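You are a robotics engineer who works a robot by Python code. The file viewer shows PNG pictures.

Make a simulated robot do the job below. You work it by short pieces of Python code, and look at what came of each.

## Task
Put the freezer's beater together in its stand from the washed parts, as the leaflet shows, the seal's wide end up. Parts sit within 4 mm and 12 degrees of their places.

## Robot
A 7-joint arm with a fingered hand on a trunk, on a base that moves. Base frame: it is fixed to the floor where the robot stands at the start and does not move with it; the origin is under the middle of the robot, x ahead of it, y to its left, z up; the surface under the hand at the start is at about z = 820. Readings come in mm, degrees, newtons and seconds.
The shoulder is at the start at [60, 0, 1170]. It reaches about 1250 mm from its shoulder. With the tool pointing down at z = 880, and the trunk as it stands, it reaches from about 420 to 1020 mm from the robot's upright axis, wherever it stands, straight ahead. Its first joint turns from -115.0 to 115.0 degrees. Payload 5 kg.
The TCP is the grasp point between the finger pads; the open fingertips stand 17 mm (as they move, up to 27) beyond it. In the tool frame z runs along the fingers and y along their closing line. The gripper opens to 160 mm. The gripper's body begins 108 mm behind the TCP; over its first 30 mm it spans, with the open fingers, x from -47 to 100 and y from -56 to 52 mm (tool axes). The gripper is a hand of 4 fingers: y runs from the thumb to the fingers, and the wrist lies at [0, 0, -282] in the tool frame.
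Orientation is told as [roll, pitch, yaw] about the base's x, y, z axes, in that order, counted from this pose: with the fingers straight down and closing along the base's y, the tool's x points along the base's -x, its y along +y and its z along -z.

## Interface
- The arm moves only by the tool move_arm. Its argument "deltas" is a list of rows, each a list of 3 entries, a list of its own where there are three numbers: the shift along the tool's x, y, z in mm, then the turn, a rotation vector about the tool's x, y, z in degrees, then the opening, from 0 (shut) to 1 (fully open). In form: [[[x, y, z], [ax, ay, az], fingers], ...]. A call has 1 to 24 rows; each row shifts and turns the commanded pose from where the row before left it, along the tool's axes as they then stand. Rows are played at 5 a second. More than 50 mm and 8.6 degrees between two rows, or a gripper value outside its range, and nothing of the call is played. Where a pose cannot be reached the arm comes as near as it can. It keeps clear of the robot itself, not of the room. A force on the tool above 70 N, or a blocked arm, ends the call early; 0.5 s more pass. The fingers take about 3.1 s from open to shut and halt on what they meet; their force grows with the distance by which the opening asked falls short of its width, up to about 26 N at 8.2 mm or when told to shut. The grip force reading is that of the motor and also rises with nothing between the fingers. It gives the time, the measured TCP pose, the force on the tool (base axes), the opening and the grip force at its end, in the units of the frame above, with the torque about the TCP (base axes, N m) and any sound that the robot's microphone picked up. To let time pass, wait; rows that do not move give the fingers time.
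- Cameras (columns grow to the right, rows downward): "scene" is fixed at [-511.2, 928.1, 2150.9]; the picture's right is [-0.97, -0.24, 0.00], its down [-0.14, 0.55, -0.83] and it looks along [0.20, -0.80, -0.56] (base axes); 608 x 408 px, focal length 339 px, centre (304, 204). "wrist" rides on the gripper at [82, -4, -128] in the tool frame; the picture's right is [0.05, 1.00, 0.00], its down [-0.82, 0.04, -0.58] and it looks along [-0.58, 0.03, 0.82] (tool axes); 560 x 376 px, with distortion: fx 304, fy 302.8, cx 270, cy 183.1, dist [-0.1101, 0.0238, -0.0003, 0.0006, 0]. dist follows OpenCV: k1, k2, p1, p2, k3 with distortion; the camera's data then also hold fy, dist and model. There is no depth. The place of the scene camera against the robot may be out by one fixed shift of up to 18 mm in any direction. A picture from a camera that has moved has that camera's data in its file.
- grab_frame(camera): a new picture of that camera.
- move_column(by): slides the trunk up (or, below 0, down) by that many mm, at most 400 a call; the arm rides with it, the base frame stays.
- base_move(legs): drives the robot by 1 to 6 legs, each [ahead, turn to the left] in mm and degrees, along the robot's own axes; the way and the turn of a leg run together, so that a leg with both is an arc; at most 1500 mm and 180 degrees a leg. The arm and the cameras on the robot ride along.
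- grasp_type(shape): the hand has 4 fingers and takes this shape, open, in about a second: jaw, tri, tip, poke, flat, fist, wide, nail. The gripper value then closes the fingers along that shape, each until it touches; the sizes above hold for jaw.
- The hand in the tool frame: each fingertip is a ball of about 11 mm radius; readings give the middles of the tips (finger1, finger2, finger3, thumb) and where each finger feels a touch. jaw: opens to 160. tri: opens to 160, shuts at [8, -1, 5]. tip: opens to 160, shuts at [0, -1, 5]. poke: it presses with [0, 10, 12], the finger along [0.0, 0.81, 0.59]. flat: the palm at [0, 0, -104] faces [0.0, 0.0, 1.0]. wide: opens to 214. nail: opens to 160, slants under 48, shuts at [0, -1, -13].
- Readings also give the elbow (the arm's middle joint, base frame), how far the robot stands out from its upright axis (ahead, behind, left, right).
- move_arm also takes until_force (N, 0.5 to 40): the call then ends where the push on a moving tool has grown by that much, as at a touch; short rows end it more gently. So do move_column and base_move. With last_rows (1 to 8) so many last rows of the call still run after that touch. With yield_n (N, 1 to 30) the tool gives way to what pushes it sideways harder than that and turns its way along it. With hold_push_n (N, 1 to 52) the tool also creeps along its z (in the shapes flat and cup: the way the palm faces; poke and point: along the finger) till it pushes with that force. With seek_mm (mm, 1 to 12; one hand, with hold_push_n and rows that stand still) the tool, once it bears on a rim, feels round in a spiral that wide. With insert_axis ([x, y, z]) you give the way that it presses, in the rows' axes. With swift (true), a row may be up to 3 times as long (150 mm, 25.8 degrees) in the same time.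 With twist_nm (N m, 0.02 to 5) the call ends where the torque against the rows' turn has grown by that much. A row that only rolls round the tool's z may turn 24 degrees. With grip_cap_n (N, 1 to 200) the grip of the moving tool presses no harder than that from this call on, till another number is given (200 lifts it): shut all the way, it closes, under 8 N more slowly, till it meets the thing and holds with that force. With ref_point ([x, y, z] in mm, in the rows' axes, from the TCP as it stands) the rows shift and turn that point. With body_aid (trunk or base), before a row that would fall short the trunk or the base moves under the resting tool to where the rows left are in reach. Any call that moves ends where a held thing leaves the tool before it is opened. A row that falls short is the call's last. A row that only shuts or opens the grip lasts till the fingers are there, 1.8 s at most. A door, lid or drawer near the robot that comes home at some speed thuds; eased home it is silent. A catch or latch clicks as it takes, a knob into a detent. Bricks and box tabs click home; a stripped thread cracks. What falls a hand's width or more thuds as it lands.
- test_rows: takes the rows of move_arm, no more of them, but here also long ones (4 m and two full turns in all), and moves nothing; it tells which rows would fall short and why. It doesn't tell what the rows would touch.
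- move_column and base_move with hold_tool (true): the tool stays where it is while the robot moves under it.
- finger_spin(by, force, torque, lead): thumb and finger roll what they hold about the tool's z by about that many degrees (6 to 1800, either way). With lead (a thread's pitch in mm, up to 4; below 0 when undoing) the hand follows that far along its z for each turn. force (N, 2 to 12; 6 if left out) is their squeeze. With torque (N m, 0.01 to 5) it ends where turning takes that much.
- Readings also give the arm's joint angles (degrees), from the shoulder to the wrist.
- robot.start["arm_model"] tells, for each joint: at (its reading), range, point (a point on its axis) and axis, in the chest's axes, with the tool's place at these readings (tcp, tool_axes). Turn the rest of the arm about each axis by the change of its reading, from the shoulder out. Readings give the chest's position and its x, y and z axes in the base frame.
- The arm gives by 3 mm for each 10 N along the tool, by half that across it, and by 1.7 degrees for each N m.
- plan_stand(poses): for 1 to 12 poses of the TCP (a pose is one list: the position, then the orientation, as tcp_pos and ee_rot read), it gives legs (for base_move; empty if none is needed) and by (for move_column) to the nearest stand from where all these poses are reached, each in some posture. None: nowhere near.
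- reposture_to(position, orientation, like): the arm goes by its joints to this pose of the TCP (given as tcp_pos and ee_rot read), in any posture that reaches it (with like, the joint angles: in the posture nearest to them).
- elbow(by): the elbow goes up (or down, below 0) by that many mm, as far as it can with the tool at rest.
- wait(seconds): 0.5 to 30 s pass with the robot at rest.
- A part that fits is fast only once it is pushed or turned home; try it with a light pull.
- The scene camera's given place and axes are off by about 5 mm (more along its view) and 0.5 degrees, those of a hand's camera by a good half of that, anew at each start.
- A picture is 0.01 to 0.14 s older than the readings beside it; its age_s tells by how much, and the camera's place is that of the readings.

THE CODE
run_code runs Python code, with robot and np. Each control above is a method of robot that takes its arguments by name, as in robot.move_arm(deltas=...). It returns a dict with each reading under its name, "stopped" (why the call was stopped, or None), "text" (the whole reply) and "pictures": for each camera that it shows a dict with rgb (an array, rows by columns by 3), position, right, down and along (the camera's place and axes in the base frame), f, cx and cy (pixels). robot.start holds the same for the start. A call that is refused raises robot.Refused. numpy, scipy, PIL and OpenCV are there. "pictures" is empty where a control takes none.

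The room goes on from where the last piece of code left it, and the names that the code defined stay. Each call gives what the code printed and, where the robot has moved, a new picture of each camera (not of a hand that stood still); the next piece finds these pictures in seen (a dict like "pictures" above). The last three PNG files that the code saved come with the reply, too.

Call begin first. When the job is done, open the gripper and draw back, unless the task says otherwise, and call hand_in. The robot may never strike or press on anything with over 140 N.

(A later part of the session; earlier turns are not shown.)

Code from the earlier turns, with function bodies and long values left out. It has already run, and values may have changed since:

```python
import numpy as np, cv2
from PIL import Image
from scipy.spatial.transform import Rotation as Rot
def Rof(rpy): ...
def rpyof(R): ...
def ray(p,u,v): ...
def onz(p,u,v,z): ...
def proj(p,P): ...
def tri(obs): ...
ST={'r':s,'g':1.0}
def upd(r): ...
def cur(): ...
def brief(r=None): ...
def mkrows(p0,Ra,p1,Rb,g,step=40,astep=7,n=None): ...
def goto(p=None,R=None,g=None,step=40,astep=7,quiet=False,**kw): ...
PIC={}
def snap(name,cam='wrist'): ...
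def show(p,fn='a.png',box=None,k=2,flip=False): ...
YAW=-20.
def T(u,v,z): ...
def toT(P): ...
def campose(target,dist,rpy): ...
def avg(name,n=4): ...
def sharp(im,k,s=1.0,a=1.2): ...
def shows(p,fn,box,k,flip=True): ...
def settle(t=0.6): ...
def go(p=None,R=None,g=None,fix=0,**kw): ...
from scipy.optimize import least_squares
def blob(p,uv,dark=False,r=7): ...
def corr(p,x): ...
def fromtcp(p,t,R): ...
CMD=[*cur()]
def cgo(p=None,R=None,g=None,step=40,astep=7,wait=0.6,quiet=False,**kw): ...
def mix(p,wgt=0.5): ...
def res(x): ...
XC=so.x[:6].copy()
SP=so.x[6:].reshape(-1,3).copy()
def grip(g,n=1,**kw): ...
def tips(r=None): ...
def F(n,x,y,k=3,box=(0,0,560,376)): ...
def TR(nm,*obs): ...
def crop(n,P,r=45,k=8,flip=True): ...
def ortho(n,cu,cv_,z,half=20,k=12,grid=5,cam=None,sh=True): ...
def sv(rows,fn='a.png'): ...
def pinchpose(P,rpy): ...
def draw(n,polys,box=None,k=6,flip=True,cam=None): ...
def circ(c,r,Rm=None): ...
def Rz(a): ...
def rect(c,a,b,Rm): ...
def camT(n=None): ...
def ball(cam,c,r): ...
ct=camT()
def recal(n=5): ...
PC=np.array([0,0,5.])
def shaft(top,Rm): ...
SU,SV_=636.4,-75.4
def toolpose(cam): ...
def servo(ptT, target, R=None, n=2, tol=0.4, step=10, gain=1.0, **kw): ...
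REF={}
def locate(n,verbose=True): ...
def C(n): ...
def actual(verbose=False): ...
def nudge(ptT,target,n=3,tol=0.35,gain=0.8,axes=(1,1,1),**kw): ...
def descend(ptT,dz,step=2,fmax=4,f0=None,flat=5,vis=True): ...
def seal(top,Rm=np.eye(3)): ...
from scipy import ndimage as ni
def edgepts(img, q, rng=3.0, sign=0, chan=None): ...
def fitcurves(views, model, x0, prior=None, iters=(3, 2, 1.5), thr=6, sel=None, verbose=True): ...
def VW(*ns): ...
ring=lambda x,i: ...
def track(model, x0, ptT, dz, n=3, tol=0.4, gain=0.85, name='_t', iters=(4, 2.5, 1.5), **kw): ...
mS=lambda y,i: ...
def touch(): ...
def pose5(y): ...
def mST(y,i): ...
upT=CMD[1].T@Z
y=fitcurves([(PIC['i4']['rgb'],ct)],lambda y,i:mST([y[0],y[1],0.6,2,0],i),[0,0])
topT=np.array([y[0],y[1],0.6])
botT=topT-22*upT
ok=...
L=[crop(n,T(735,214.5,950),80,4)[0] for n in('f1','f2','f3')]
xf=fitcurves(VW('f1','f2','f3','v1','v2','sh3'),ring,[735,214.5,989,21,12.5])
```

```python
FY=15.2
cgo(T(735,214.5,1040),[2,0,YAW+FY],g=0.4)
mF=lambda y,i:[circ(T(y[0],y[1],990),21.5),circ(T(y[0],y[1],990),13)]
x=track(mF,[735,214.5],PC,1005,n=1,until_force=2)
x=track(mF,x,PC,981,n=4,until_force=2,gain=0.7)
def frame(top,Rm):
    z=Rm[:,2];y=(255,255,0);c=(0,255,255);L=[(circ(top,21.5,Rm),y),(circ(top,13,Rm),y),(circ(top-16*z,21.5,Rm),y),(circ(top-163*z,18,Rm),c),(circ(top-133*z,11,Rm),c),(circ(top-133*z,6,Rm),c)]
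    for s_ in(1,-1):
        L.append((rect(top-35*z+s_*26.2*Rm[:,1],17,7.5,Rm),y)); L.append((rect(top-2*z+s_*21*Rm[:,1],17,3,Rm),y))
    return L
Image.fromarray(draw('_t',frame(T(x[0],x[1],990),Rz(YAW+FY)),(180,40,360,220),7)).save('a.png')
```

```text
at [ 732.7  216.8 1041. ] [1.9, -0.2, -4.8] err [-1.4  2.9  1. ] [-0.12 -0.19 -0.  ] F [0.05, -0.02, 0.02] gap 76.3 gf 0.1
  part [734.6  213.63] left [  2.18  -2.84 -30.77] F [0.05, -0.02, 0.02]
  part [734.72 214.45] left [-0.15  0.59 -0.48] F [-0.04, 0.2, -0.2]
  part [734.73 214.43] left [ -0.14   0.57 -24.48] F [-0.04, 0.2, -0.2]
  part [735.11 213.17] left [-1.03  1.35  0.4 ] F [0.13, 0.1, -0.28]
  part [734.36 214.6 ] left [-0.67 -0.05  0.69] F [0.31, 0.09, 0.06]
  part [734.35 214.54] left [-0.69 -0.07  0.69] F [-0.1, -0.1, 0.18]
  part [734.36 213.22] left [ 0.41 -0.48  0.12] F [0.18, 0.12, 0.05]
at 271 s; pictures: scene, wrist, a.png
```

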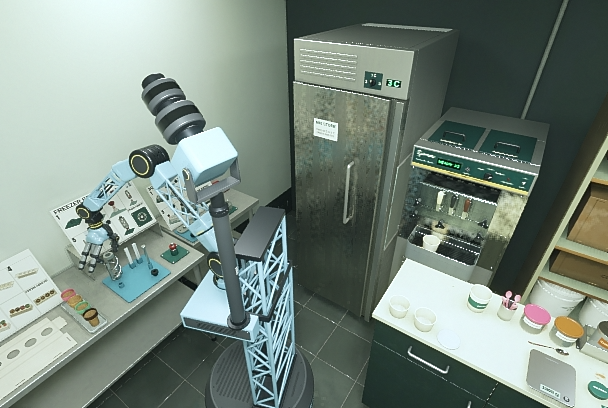

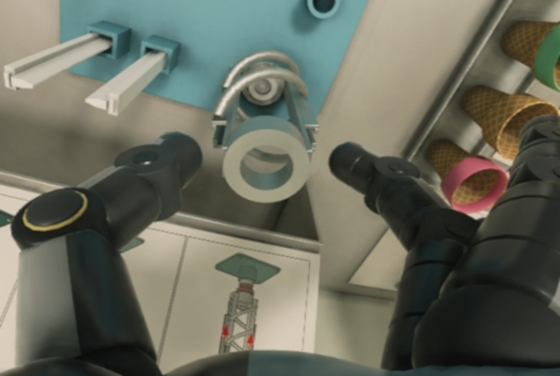

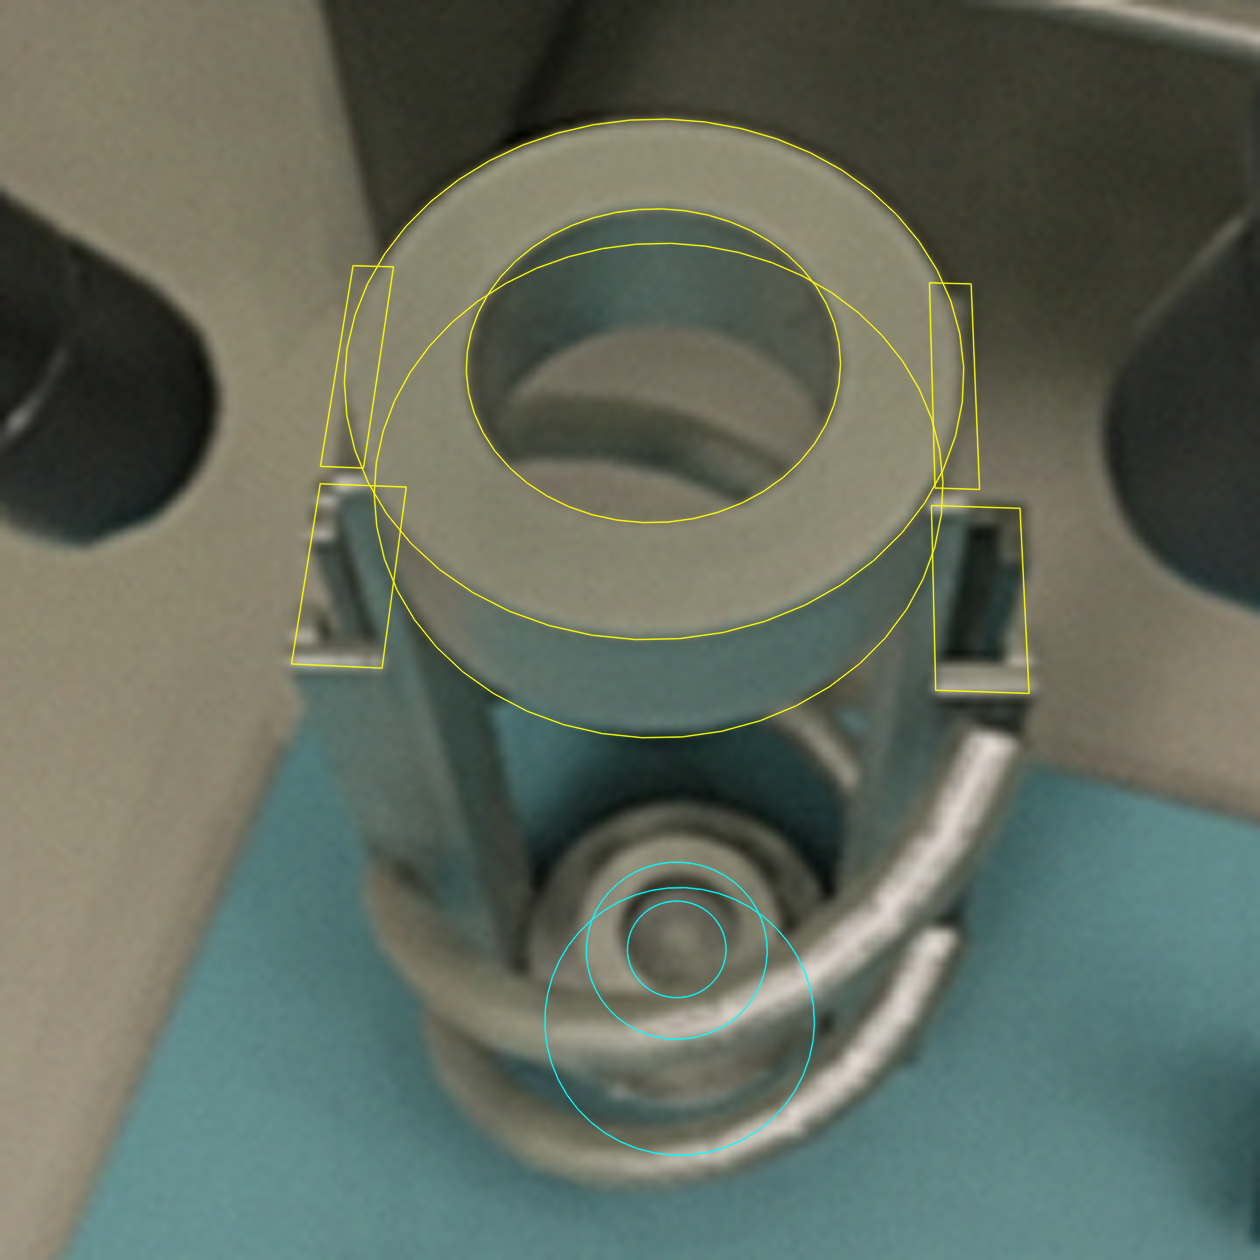

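```python
avg('f4'); xF=fitcurves(VW('f4'),mF,x); tF,RF=toolpose(C('f4'))
grip(0.31,2); grip(0.2,5,grip_cap_n=24); settle(); touch(); avg('f5')
cgo(CMD[0]+[0,0,25],step=3); touch(); avg('f6')
topT=RF.T@(T(xF[0],xF[1],990)-tF); RT=RF.T@Rz(YAW+FY); print(topT)
sv([[draw(n,frame(topT,RT),(205,40,330,215),5,cam=ct) for n in('f4','f5','f6')]])
```

```text
fit [734.36 213.22] n 94 med 0.21
gap 39.9 gf 24.0 touch [None, [0.4, 22.8, 6.8], None, [0.8, -22.7, 4.6]] F [-0.67, -0.02, -0.33]
at [ 734.7  213.8 1009.6] [1.8, -0.1, -4.9] err [-0.4  0.9 -1.4] [-0.21 -0.08 -0.1 ] F [-0.14, -0.34, -6.33] gap 39.9 gf 24.0
gap 39.9 gf 24.0 touch [None, [-0.7, 22.4, 5.7], None, [0.5, -22.3, 4.4]] F [-0.14, -0.34, -6.33]
[-0.30984116 -0.27772445 -4.13001804]
at 278 s; pictures: scene, wrist, a.png
```

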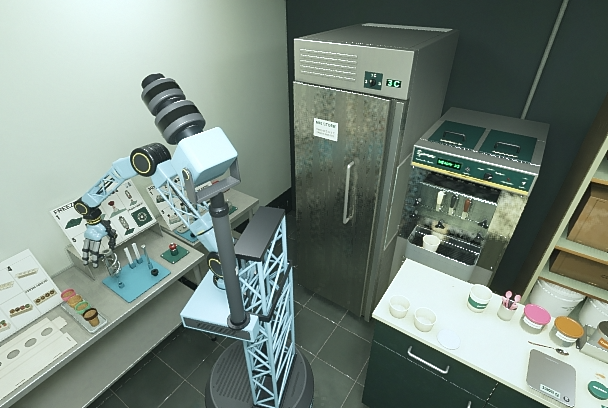

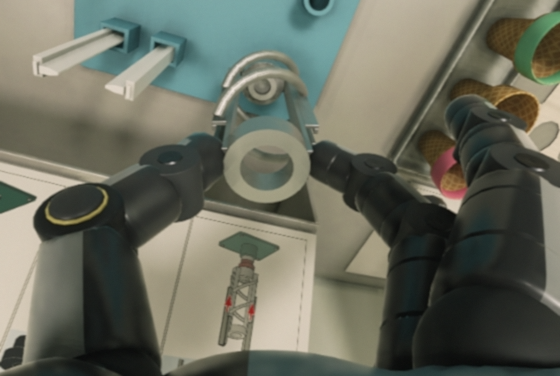

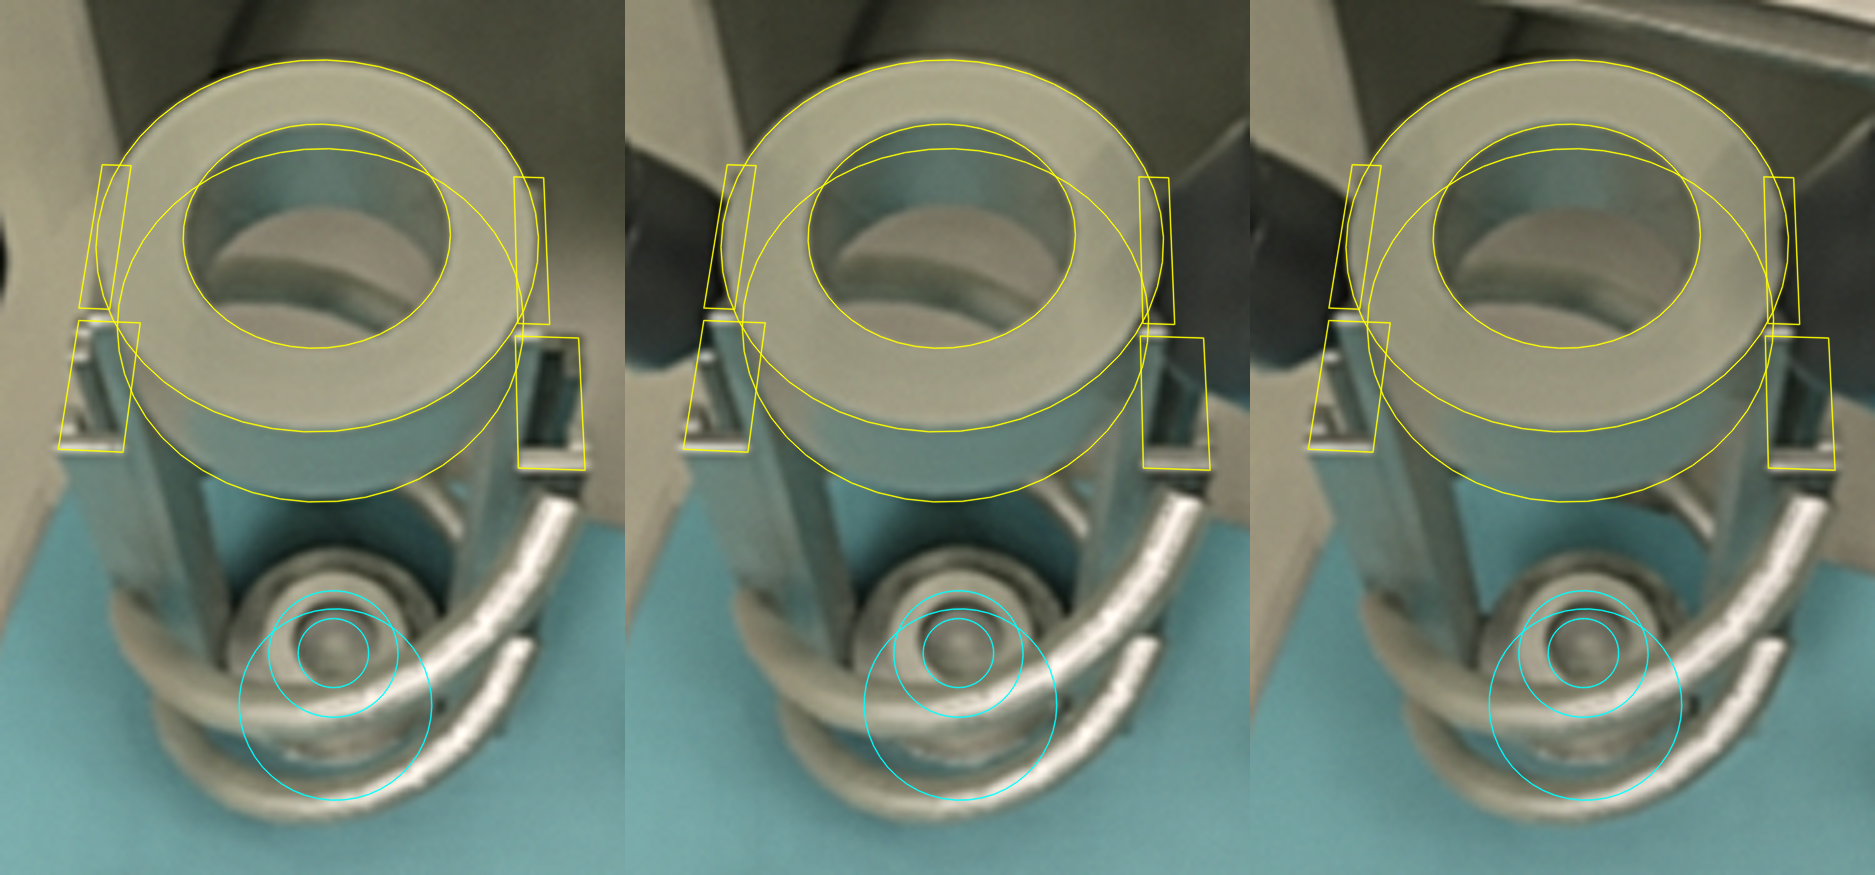

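```python
xh=fitcurves(VW('f3','f4','v1','v2'),lambda y,i:[circ(T(*y[:3]),y[3]),circ(T(*y[:3]),y[4])],[735,214.5,862,11.5,6.3])
cgo(CMD[0]*[1,1,0]+[0,0,1170],step=10); touch()
cgo(T(SU,SV_,1170),[2,0,YAW],step=12,astep=2); touch()
cgo(T(SU,SV_,1100),step=8); touch(); avg('f7'); locate('f7')
t,R=toolpose(C('f7'))
sv([[draw('f7',frame(t+R@topT,R@RT)+shaft(T(SU,SV_,906.8),Rz(YAW))[:2]+seal(T(SU,SV_,887))[:1],(195,10,340,215),6)]])
```

```text
fit [736.12 214.01 860.02  11.9    6.84] n 308 med 0.42
at [ 731.9  213.1 1169.2] [1.8, -0.1, -4.9] err [-3.3  1.2 -0.8] [-0.21 -0.08 -0.1 ] F [-0.36, -0.02, -6.6] gap 39.9 gf 23.9
gap 39.9 gf 23.9 touch [None, [0.1, 22.2, 5.9], None, [0.1, -22.8, 4.7]] F [-0.36, -0.02, -6.6]
at [ 634.4  -75.3 1169.3] [2.2, -0.1, -19.6] err [-1.8  0.8 -0.7] [ 0.15 -0.16  0.4 ] F [-0.14, -0.18, -6.69] gap 39.8 gf 24.2
gap 39.8 gf 24.2 touch [None, [0.5, 22.1, 6.0], None, [-0.4, -23.3, 4.4]] F [-0.14, -0.18, -6.69]
at [ 635.2  -75.3 1098.7] [2.2, -0.1, -19.6] err [-1.1  0.5 -1.3] [ 0.15 -0.16  0.4 ] F [0.03, 0.28, -6.54] gap 39.8 gf 23.4
gap 39.8 gf 23.4 touch [None, [0.4, 22.1, 5.8], None, [-0.2, -22.2, 3.4]] F [0.03, 0.28, -6.54]
screws [3] [ 0.49 -0.47 -0.34  0.12  0.09  0.04] 0.08
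at 292 s; pictures: scene, wrist, a.png
```

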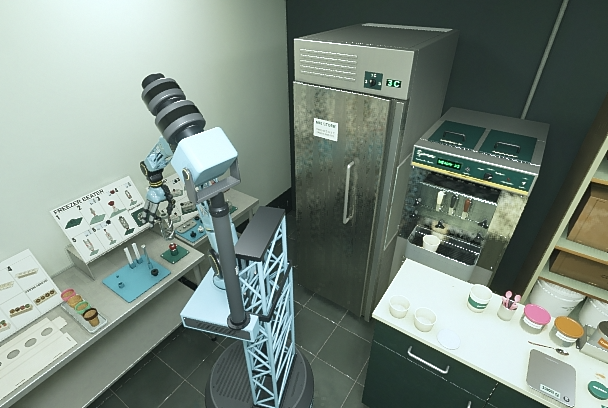

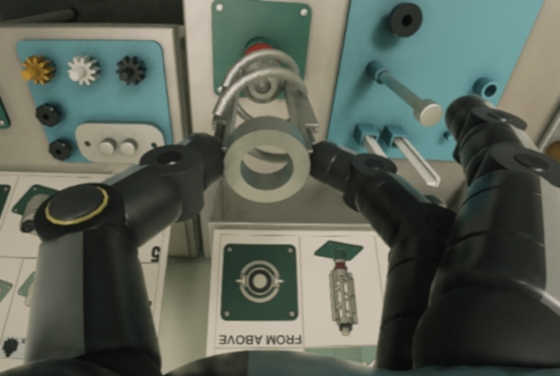

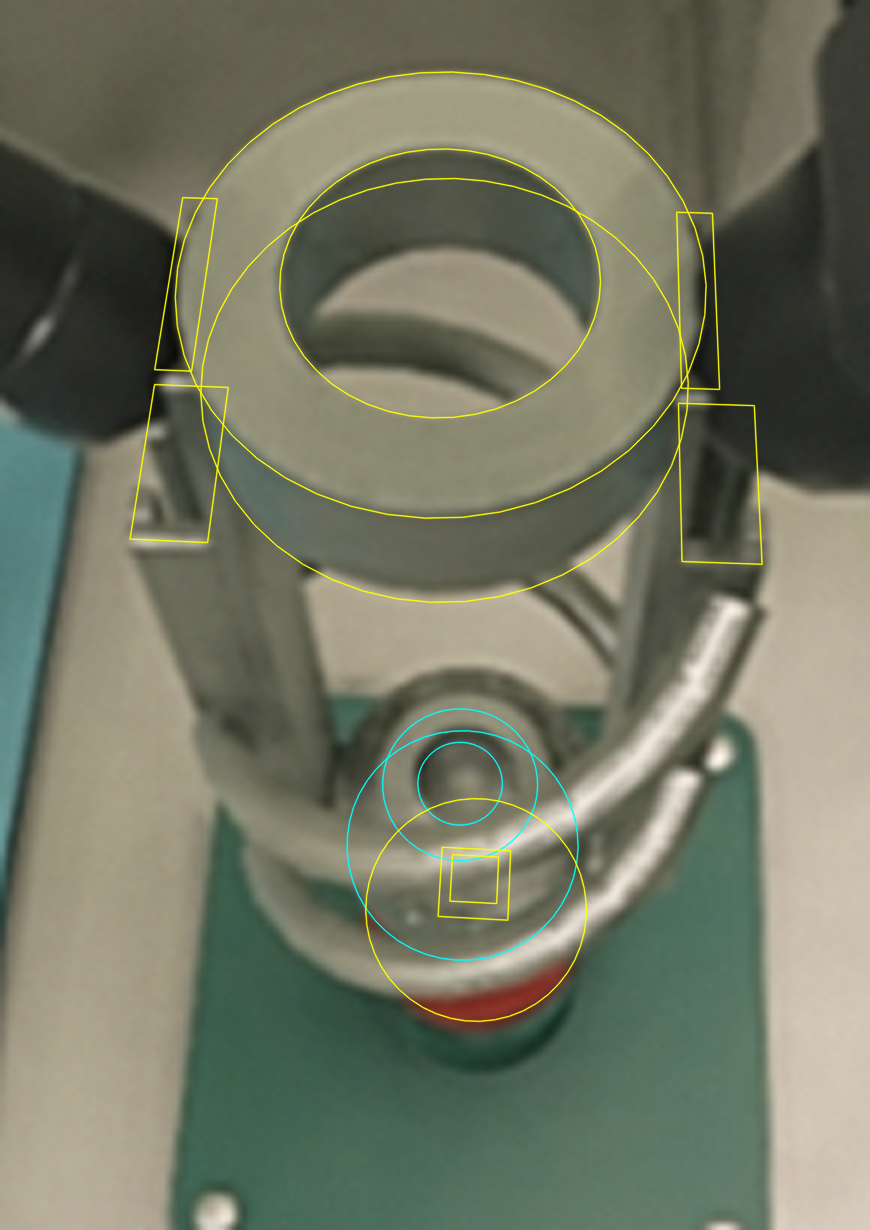

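```python
bossT=topT-129*RT[:,2]
def mB(y,i):
    c=bossT+RT@[y[0],y[1],0]; return [circ(c,6.8,RT)[:25][::-1] if False else circ(c,6.8,RT)[np.r_[36:48,0:13]],circ(c,11.9,RT)[np.r_[36:48,0:13]]]
for n in('f4','f5','f6','f7'): fitcurves([(PIC[n]['rgb'],ct)],mB,[0,0],thr=3)
sv([[draw(n,[(P,(255,0,0)) for P in mB([0,0],0)],(235,50,295,115),8,cam=ct) for n in('f4','f6','f7')]])
botT=topT-163*RT[:,2]+RT@[0,-0.5,0]
nudge(botT,T(SU,SV_,912),n=4,gain=0.8,until_force=2)
avg('f8'); locate('f8');t,R=toolpose(C('f8'));print(Rot.from_matrix(R@RT).as_euler('xyz',degrees=True))
fitcurves([(PIC['f8']['rgb'],ct)],mB,[0,0],thr=3)
```

```text
fit [ 1.21 -0.35] n 50 med 0.2
fit [ 1.43 -0.4 ] n 50 med 0.2
fit [ 1.06 -0.74] n 50 med 0.2
fit [ 0.15 -0.75] n 50 med 0.2
  pt [633.53 -74.58 940.21] left [  2.87  -0.82 -28.21] cmd pt [636.1 -76.  941.1] rpy [  2.31   0.05 -19.63] F [0.03, 0.28, -6.54]
  pt [638.01 -75.08 920.66] left [-1.61 -0.32 -8.66] cmd pt [638.4 -76.6 918.5] rpy [  2.2   -0.08 -19.64] F [-0.32, -0.27, -6.25]
  pt [634.58 -74.96 913.48] left [ 1.82 -0.44 -1.48] cmd pt [637.1 -76.9 911.6] rpy [  2.26   0.02 -19.65] F [0.17, -0.42, -6.74]
  pt [638.08 -75.63 911.25] left [-1.68  0.23  0.75] cmd pt [638.6 -77.3 910.4] rpy [  2.21  -0.02 -19.61] F [-0.19, -0.11, -6.95]
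  pt [634.91 -75.86 912.34] left [ 1.49  0.46 -0.34] cmd pt [637.2 -77.1 911. ] rpy [  2.27   0.08 -19.6 ] F [-0.2, -0.37, -6.78]
screws [3] [ 0.34 -0.34 -0.25  0.08  0.06  0.02] 0.05
[  0.38720286   0.28385598 -19.61284528]
fit [-0.57 -0.74] n 50 med 0.2
at 297 s; pictures: scene, wrist, a.png
```

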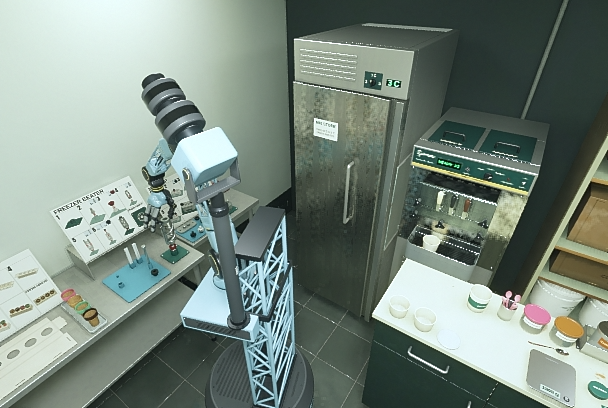

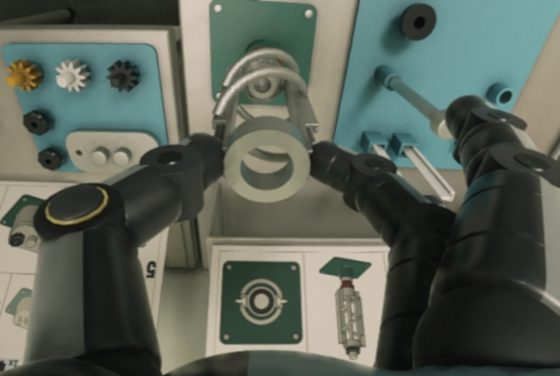

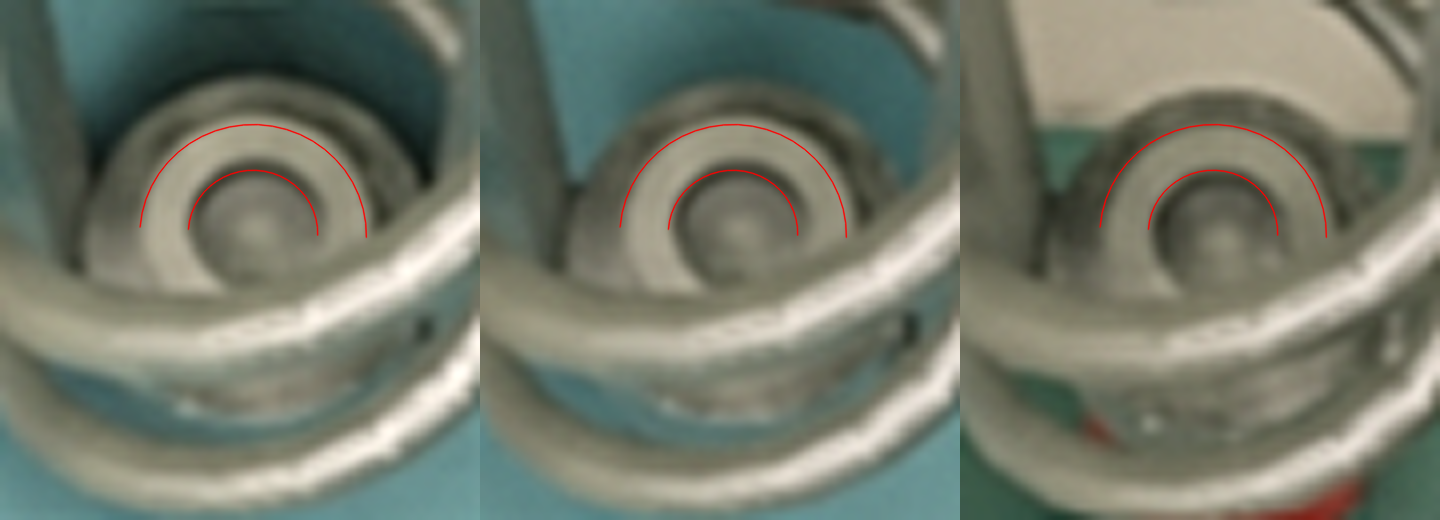

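```python
def blob(p,uv,dark=False,r=7):
    PAD=20;im=cv2.copyMakeBorder(p['rgb'],PAD,PAD,PAD,PAD,cv2.BORDER_REPLICATE).astype(float)
    u,v=np.array(uv)+PAD
    for it in range(4):
        x0,y0=int(round(u))-r,int(round(v))-r
        w=im[y0:y0+2*r+1,x0:x0+2*r+1];yy,xx=np.mgrid[y0:y0+2*r+1,x0:x0+2*r+1]
        g=-w[...,1] if dark else w[...,0];d=np.hypot(xx-u,yy-v)
        lo=np.median(g[(d>r-2)&(d<r+0.5)]);hi=g[d<r-2].max()
        m=np.clip((g-lo)/(hi-lo)*2.5-0.5,0,1);lab,nl=ni.label(m>0.15)
        k=min([(np.hypot(*(np.array(ni.center_of_mass(lab==k))[::-1]+[x0,y0]-[u,v])),k) for k in range(1,nl+1)])[1]; m=m*(lab==k)
        u,v=(m*xx).sum()/m.sum(),(m*yy).sum()/m.sum()
    return np.array([u,v])-PAD
def locate(n,verbose=True):
    p=corr(mix(PIC[n]),XC);obs=[]
    for j in range(4):
        q=proj(p,SP[j])[0];d=np.linalg.norm(SP[j]-p['position']);rr=4.2*304/d
        r=int(np.ceil(rr+3.5))
        if not(rr<q[0]<559-rr and rr<q[1]<375-rr): continue
        try: b=blob(p,q,False,r)
        except Exception: continue
        im=p['rgb'].astype(float);a=np.linspace(0,2*np.pi,16,endpoint=False)
        ring=im[np.clip(np.round(b[1]+(rr+1.5)*np.sin(a)).astype(int),0,375),np.clip(np.round(b[0]+(rr+1.5)*np.cos(a)).astype(int),0,559)]
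        c=im[int(round(b[1])),int(round(b[0]))]
        if np.linalg.norm(b-q)<5 and b[1]>rr+0.5 and (ring[:,1]-ring[:,0]>8).mean()>0.8 and c[0]>ring[:,0].mean()+40: obs.append((j,b))
    ST['nscrew']=len(obs)
    if not obs: 
        if verbose: print('no screws')
        return p
    def f(x): 
        q=corr(p,x);return np.concatenate([(proj(q,SP[j])[0]-b)/0.25 for j,b in obs]+[x[:3]/0.7,x[3:]/0.12])
    so=least_squares(f,np.zeros(6))
    if verbose: print('screws',[j for j,b in obs],so.x.round(2),np.abs(so.fun[:-6]*.25).max().round(2))
    REF[n]=(PIC[n]['rgb'],corr(p,so.x));return REF[n][1]
b0=np.array([1.21,-0.35])
def fb(n='_f'):
    avg(n,2);t,R=toolpose(locate(n,False))
    y=fitcurves([(PIC[n]['rgb'],ct)],mB,ST.get('bprev',[-0.5,-0.7]),thr=3,verbose=False);ST['bprev']=y
    w=fitcurves([(PIC[n]['rgb'],ct)],lambda w,i:[circ(topT+RT@[w[0],w[1],0],13,RT),circ(topT+RT@[w[0],w[1],0],21.5,RT)],[0,0],verbose=False)
    d=w+(y-b0-w)*163/129
    B=toT(t+R@(topT-163*RT[:,2]+RT@[d[0],d[1],0]));Tp=toT(t+R@(topT+RT@[w[0],w[1],0]))
    print('bottom',B.round(2),'top',Tp.round(2),'boss',(y-b0).round(2),'ring',w.round(2),'screws',ST['nscrew'],'F',ST['r'].get('mean force'))
    return B
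fb();settle(1);fb();settle(1);B=fb()
```

```text
bottom [632.51 -75.8  912.1 ] top [ 635.76  -76.33 1075.09] boss [-1.79 -0.39] ring [0.11 0.07] screws 2 F [-0.2, -0.37, -6.78]
bottom [634.53 -75.73 912.1 ] top [ 635.77  -76.29 1075.09] boss [-0.22 -0.37] ring [0.09 0.09] screws 2 F [0.04, -0.08, -6.56]
bottom [633.9  -75.79 912.12] top [ 635.73  -76.31 1075.11] boss [-0.7  -0.39] ring [0.08 0.1 ] screws 2 F [-0.19, 0.05, -6.41]
at 299 s; pictures: scene, wrist
```

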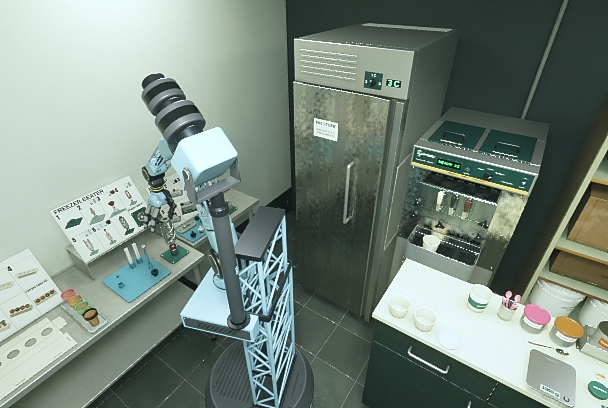

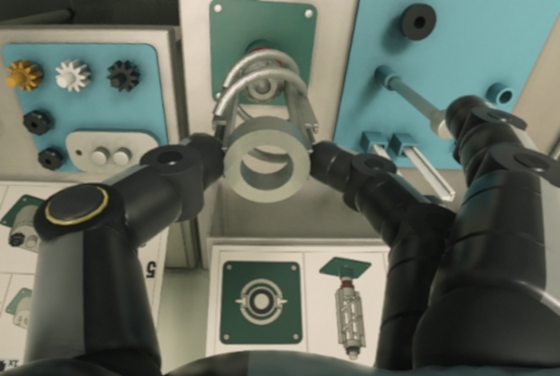

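```python
settle(3);B1=fb();settle(0.5);B2=fb()
e=np.array([SU,SV_,911])-(B1+B2)/2
cgo(CMD[0]+T(0.6*e[0],0.8*e[1],-1),quiet=True,step=0.5,wait=3);B1=fb();settle(0.5);B2=fb()
```

```text
bottom [633.95 -74.87 912.14] top [ 635.61  -76.43 1075.12] boss [-0.69  0.33] ring [-0.04 -0.01] screws 2 F [-0.02, -0.1, -6.73]
bottom [633.94 -74.85 912.14] top [ 635.63  -76.45 1075.12] boss [-0.7   0.34] ring [-0.05 -0.04] screws 2 F [0.0, -0.39, -6.71]
bottom [635.5  -75.82 909.69] top [ 637.29  -77.61 1072.67] boss [-0.68  0.35] ring [-0.04 -0.03] screws 2 F [-0.03, 0.04, -6.63]
bottom [635.47 -75.83 909.68] top [ 637.29  -77.61 1072.66] boss [-0.72  0.35] ring [-0.05 -0.03] screws 2 F [-0.17, -0.01, -6.42]
at 307 s; pictures: scene, wrist
```

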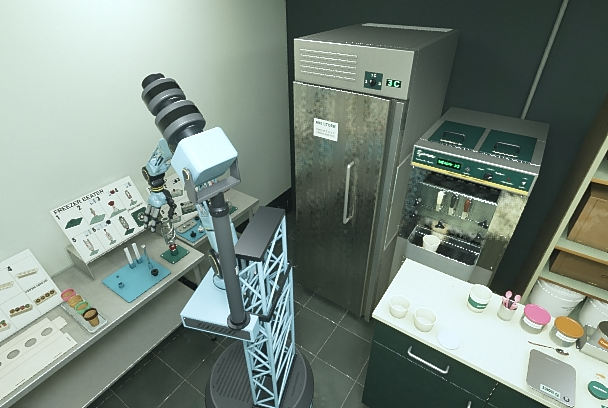

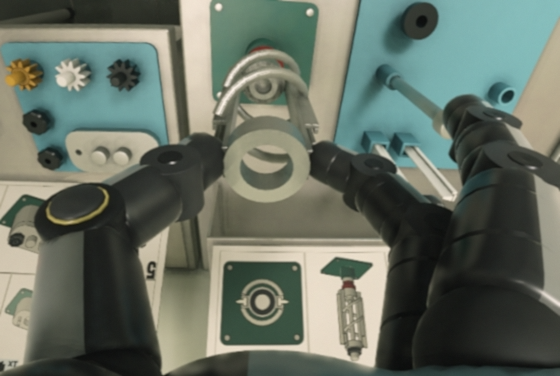

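```python
cgo(CMD[0]+T(0.2,0.7,0),quiet=True,wait=1.5);fb()
for i in range(14):
    cgo(CMD[0]+[0,0,-2],quiet=True,step=1,wait=0.6);B=fb()
    if ST['r']['mean force'][2]>-2.5: break
```

```text
bottom [635.11 -74.65 909.61] top [ 636.97  -76.11 1072.6 ] boss [-0.72  0.33] ring [-0.04 -0.01] screws 2 F [0.05, -0.14, -6.6]
bottom [634.15 -75.47 908.37] top [ 636.23  -77.2  1071.36] boss [-1.2   0.34] ring [-0.03 -0.02] screws 2 F [-0.03, -0.22, -6.66]
bottom [635.95 -75.43 906.34] top [ 637.32  -77.03 1069.33] boss [-0.52  0.37] ring [-0.04 -0.03] screws 2 F [-0.14, 0.34, -6.48]
bottom [634.25 -75.25 904.52] top [ 636.43  -76.79 1067.5 ] boss [-1.34  0.34] ring [-0.05 -0.01] screws 2 F [-0.34, -0.01, -6.21]
bottom [635.12 -74.39 900.78] top [ 637.76  -75.8  1063.77] boss [-1.52  0.33] ring [-0.03 -0.02] screws 2 F [-0.13, -0.01, -6.59]
bottom [635.12 -74.47 900.06] top [ 638.    -76.04 1063.04] boss [-1.68  0.36] ring [-0.02 -0.04] screws 2 F [-0.2, -0.19, -6.52]
bottom [635.   -74.53 897.72] top [ 637.43  -76.09 1060.7 ] boss [-1.24  0.37] ring [-0.05 -0.02] screws 2 F [-0.05, -0.16, -6.71]
bottom [634.91 -75.05 895.87] top [ 637.26  -76.88 1058.85] boss [-1.21  0.44] ring [-0.05 -0.05] screws 2 F [-0.21, 0.32, -6.81]
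bottom [635.38 -74.6  894.56] top [ 638.16  -76.19 1057.55] boss [-1.66  0.36] ring [-0.01 -0.04] screws 2 F [-0.07, -0.12, -6.58]
bottom [634.96 -74.46 892.35] top [ 637.55  -75.97 1055.33] boss [-1.45  0.33] ring [-0.04 -0.03] screws 2 F [0.34, 0.15, -6.52]
bottom [634.92 -74.94 890.23] top [ 637.44  -76.53 1053.21] boss [-1.38  0.43] ring [-0.04 -0.03] screws 2 F [-0.37, 0.17, -6.77]
bottom [635.14 -75.   887.52] top [ 636.78  -76.44 1050.51] boss [-0.79  0.32] ring [-0.03 -0.03] screws 2 F [0.47, 0.07, -6.26]
bottom [635.55 -75.1  887.08] top [ 637.02  -75.96 1050.08] boss [-0.52  0.23] ring [0.08 0.01] screws 2 F [-0.01, -0.03, -1.07]
at 325 s; pictures: scene, wrist
```

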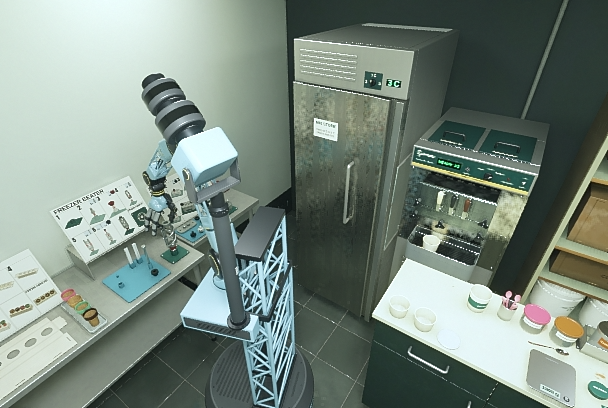

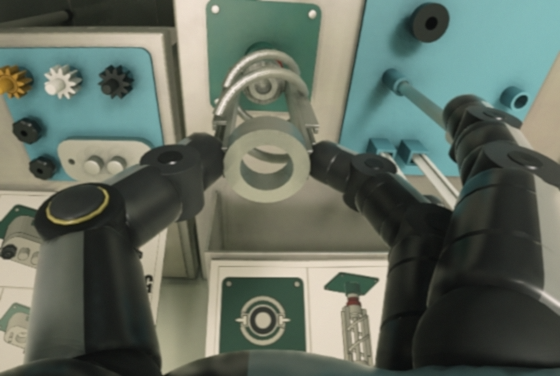

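```python
for i in range(4):
    cgo(CMD[0]+[0,0,-1],quiet=True,step=1,wait=0.6);B=fb()
    if ST['r']['mean force'][2]>6: break
cgo(CMD[0]+[0,0,2.5],quiet=True);touch()
grip(0.3,3);grip(0.45,2)
cgo(CMD[0]+[0,0,45],step=8); avg('a5');locate('a5')
cgo(T(SU-50,SV_,1095),[0,0,YAW],g=0.8); avg('a6');locate('a6')
cgo(T(SU,SV_+20,1100),[0,5,YAW-90],astep=6); avg('a7');locate('a7')
xa=fitcurves(VW('a5','a6','a7'),ring,[SU,SV_,1050,21.5,13])
sv([[ortho(n,xa[0],xa[1],z,35,8) for n in('a5','a6','a7')] for z in(xa[2],1015)])
```

```text
bottom [635.57 -75.11 887.  ] top [ 637.15  -76.07 1049.99] boss [-0.63  0.34] ring [0.18 0.03] screws 2 F [-0.24, -0.3, -0.04]
bottom [635.63 -75.12 886.87] top [ 637.33  -76.01 1049.87] boss [-0.68  0.37] ring [0.25 0.04] screws 2 F [-0.17, -0.47, 2.29]
bottom [635.69 -75.12 886.65] top [ 637.48  -76.09 1049.64] boss [-0.81  0.49] ring [0.32 0.07] screws 2 F [-0.13, -0.21, 4.87]
bottom [635.72 -75.01 886.97] top [ 637.73  -75.88 1049.97] boss [-0.96  0.6 ] ring [0.43 0.09] screws 2 F [-0.37, 0.13, 7.36]
gap 39.3 gf 23.2 touch [None, [0.7, 21.9, 5.5], None, [-0.2, -23.0, 4.7]] F [-0.06, -0.4, 1.23]
at [ 636.6  -76.5 1088.7] [1.9, -0.1, -20.1] err [-2.5  0.6  0.3] [-0.13 -0.06 -0.1 ] F [-0.05, 0.04, 0.11] gap 71.3 gf 0.1
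screws [2, 3] [ 0.52 -0.29 -0.12  0.06  0.08  0.06] 0.06
at [ 586.8  -76.  1095.5] [0.1, 0.0, -20.0] err [ 0.2 -0.7  0.5] [ 0.09 -0.03 -0.  ] F [0.14, -0.04, 0.03] gap 127.8 gf 0.0
screws [1, 2, 3] [ 0.07 -0.11  0.06  0.02  0.01  0.01] 0.04
at [ 637.   -54.3 1099.7] [0.0, 5.0, -109.8] err [ 0.9  0.8 -0.3] [-0.   0.   0.2] F [0.08, 0.15, -0.14] gap 127.9 gf 0.1
screws [0, 3] [ 0.19 -0.37 -0.26  0.09  0.05 -0.  ] 0.1
fit [ 636.89  -75.05 1048.06   21.79   13.13] n 259 med 0.29
at 342 s; pictures: scene, wrist, a.png
```

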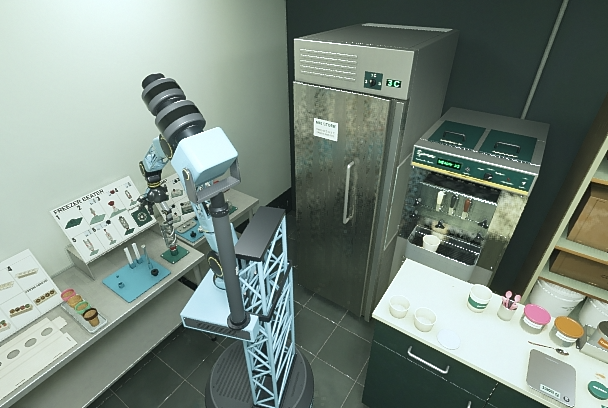

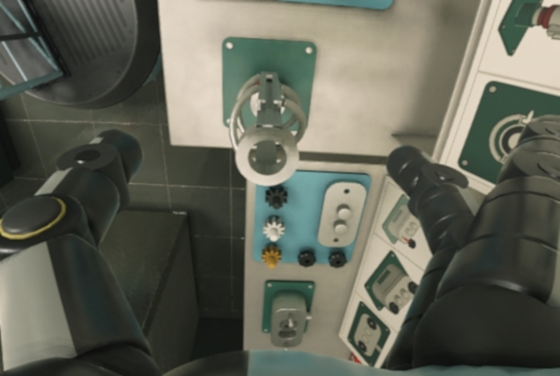

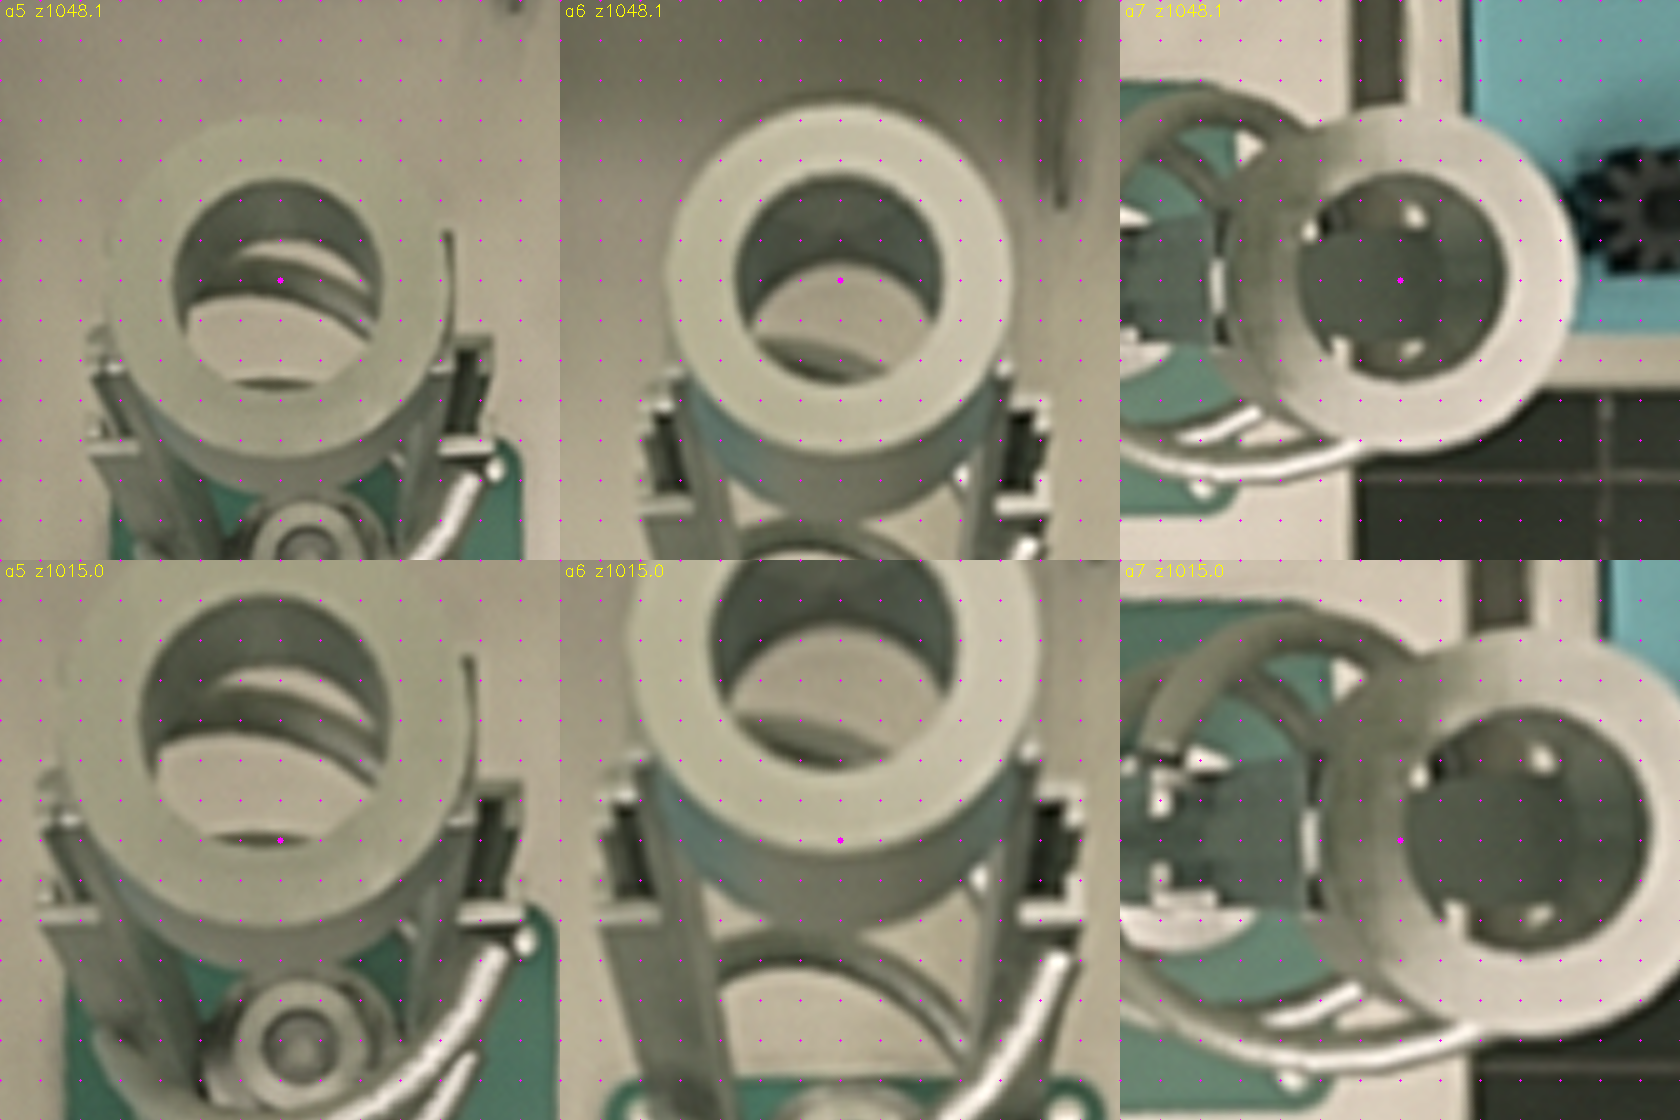

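```python
cgo(T(720,80,1100),[0,5,YAW-90],g=0.6)
cgo(T(738,100,1015),[0,5,YAW-90]); avg('b1')
cgo(T(738,100,1060),quiet=True)
cgo(T(740,103,1060),[0,15,YAW],astep=6,quiet=True)
cgo(T(750,103,1015),[0,15,YAW]); avg('b2')
cgo(T(715,103,1015),[0,0,YAW]); avg('b3')
sv([[ortho(n,738,103,964,35,8) for n in('b1','b2','b3')],[ortho(n,738,103,852,35,8) for n in('b1','b2','b3')]])
```

```text
at [ 719.    85.6 1101.4] [0.0, 5.0, -109.7] err [1.  5.6 1.4] [-0.   0.   0.3] F [0.04, -0.06, 0.22] gap 96.0 gf 0.1
at [ 736.6  105.2 1012.9] [0.0, 5.0, -109.7] err [ 0.4  5.3 -2.1] [-0.   0.   0.3] F [0.22, -0.12, 0.16] gap 96.0 gf 0.0
at [ 749.8  103.6 1013.3] [0.0, 15.0, -19.9] err [ 0.   0.6 -1.7] [0.  0.  0.1] F [0.28, 0.12, 0.3] gap 96.1 gf 0.0
at [ 712.3  104.6 1013.8] [0.1, 0.0, -20.0] err [-2.   2.5 -1.2] [ 0.09 -0.03 -0.  ] F [-0.04, -0.01, 0.31] gap 96.1 gf 0.0
at 354 s; pictures: scene, wrist, a.png
```

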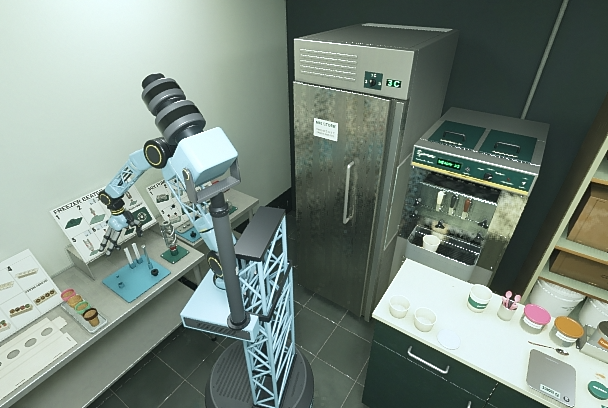

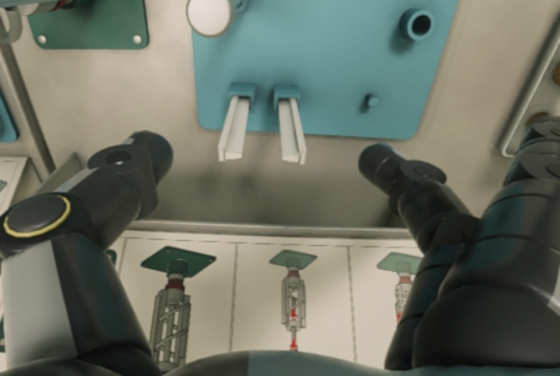

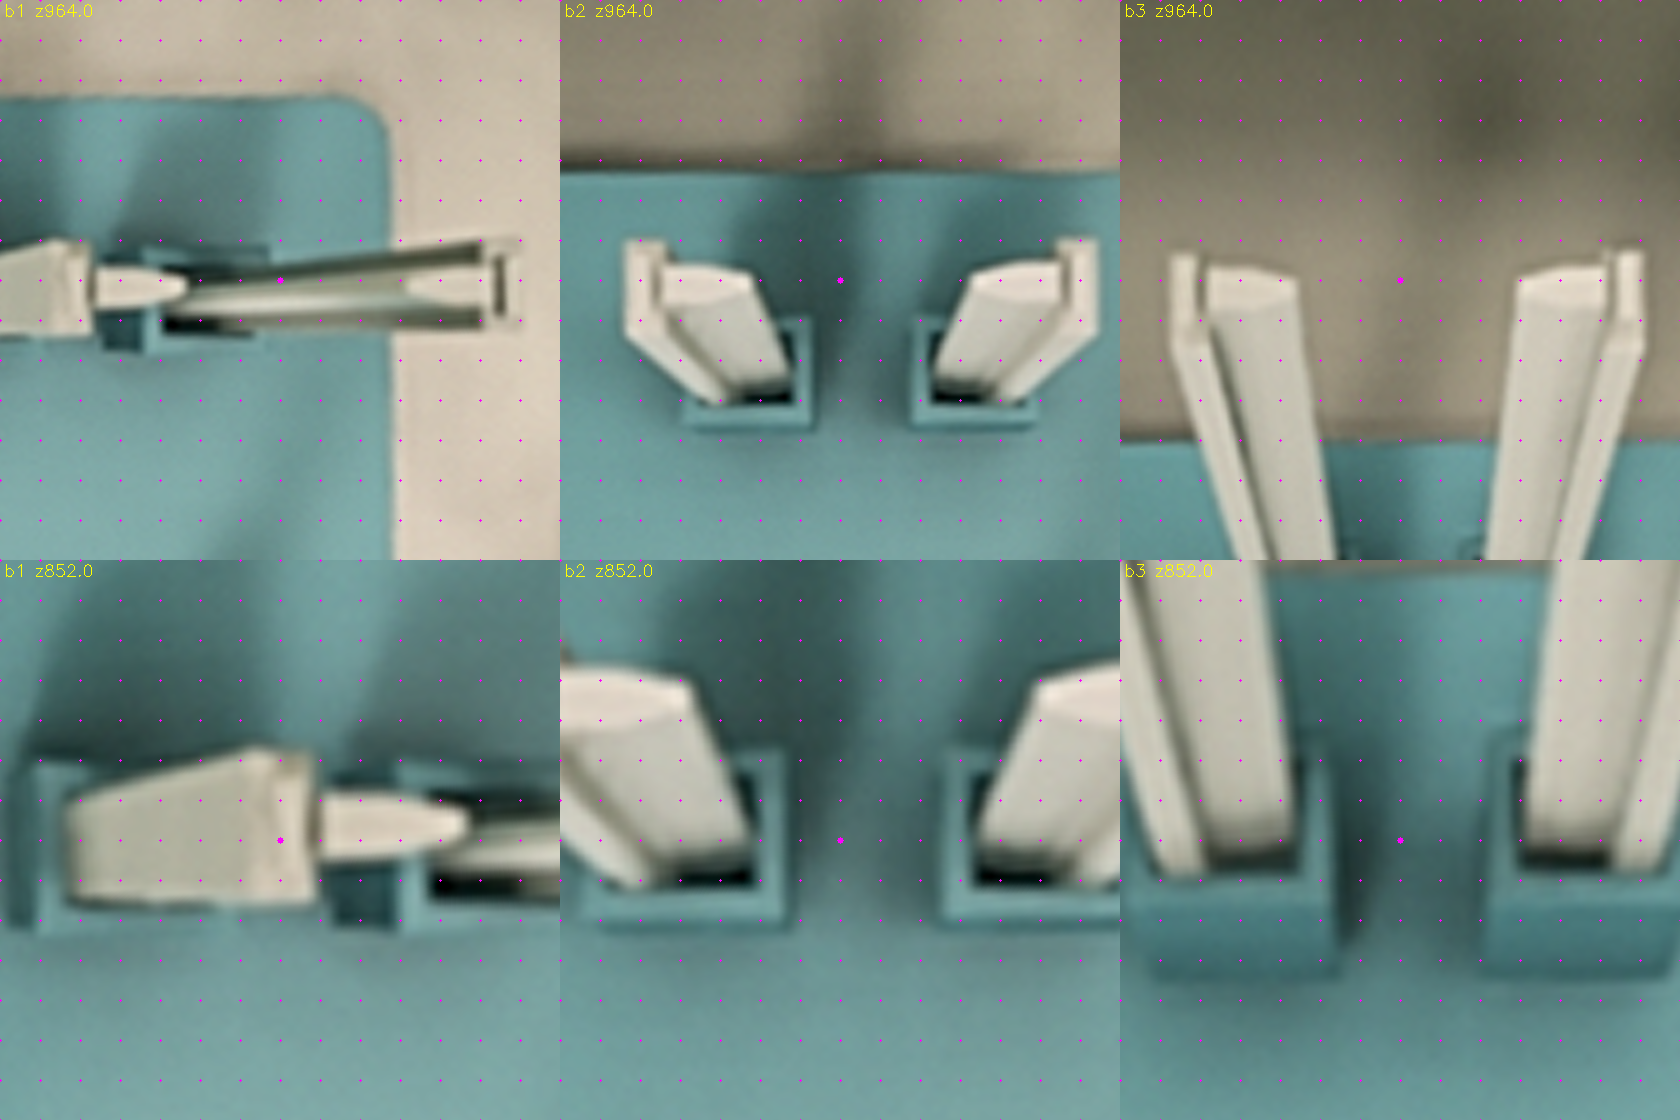

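```python
def Fo(n,px,py,cu,cv_,z,half=35,k=8):
    P=T(cu+half-py/k,cv_+half-px/k,z);q=proj(C(n),P)[0];return (C(n),q[0],q[1])
TR('b1 fin tip',Fo('b1',186,286,738,103,964),Fo('b2',752-560,283,738,103,964),Fo('b3',1298-1120,288,738,103,964))
TR('b2 fin tip',Fo('b1',406,287,738,103,964),Fo('b2',972-560,283,738,103,964),Fo('b3',1519-1120,288,738,103,964))
Image.fromarray(np.hstack([crop(n,T(646,72,980),35,6)[0] for n in('c4','c5','r3','f3')])).save('a.png')
xr=fitcurves(VW('c4','c5','c6','r3','f3','v1'),lambda y,i:[circ(T(*y[:3]),y[3])],[647,72,985,11],iters=(5,4,3,2))
sv([[ortho(n,xr[0],xr[1],xr[2],20,9) for n in('c4','c5','c6','r3')]],'b.png')
cgo(T(715,103,1050))
for tgt in (T(737.5,128,962),T(737.5,73.5,962)):
    r=robot.test_rows(deltas=mkrows(*CMD,T(737.5,128,1050),Rof([3.5,0,70]),0.2,n=4)+mkrows(T(737.5,128,1050),Rof([3.5,0,70]),tgt,Rof([3.5,0,70]),0.2,n=2));print(r['text'])
```

```text
b1 fin tip [737.4 114.8 963.7] [[0.2, -0.2], [1.3, -0.4], [-1.4, 0.2]]
b2 fin tip [737.3  87.3 963.8] [[0.3, -0.1], [1.2, -0.5], [-1.3, 0.2]]
fit [646.91  74.4  988.88  10.29] n 220 med 0.7
at [ 711.5  104.5 1049. ] [0.1, -0.2, -20.2] err [-2.8  2.7 -1. ] [ 0.03 -0.22 -0.2 ] F [0.02, -0.19, 0.32] gap 96.1 gf 0.0
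every row is in reach
fingertips at the last pose, as now bent (base frame): [[609.0, -117.0, 985.0], [681.0, -111.0, 959.0], [630.0, -60.0, 985.0], [793.0, -151.0, 955.0]]
every row is in reach
fingertips at the last pose, as now bent (base frame): [[591.0, -168.0, 985.0], [663.0, -162.0, 959.0], [611.0, -111.0, 985.0], [775.0, -202.0, 955.0]]
at 355 s; pictures: scene, wrist, a.png, b.png
```

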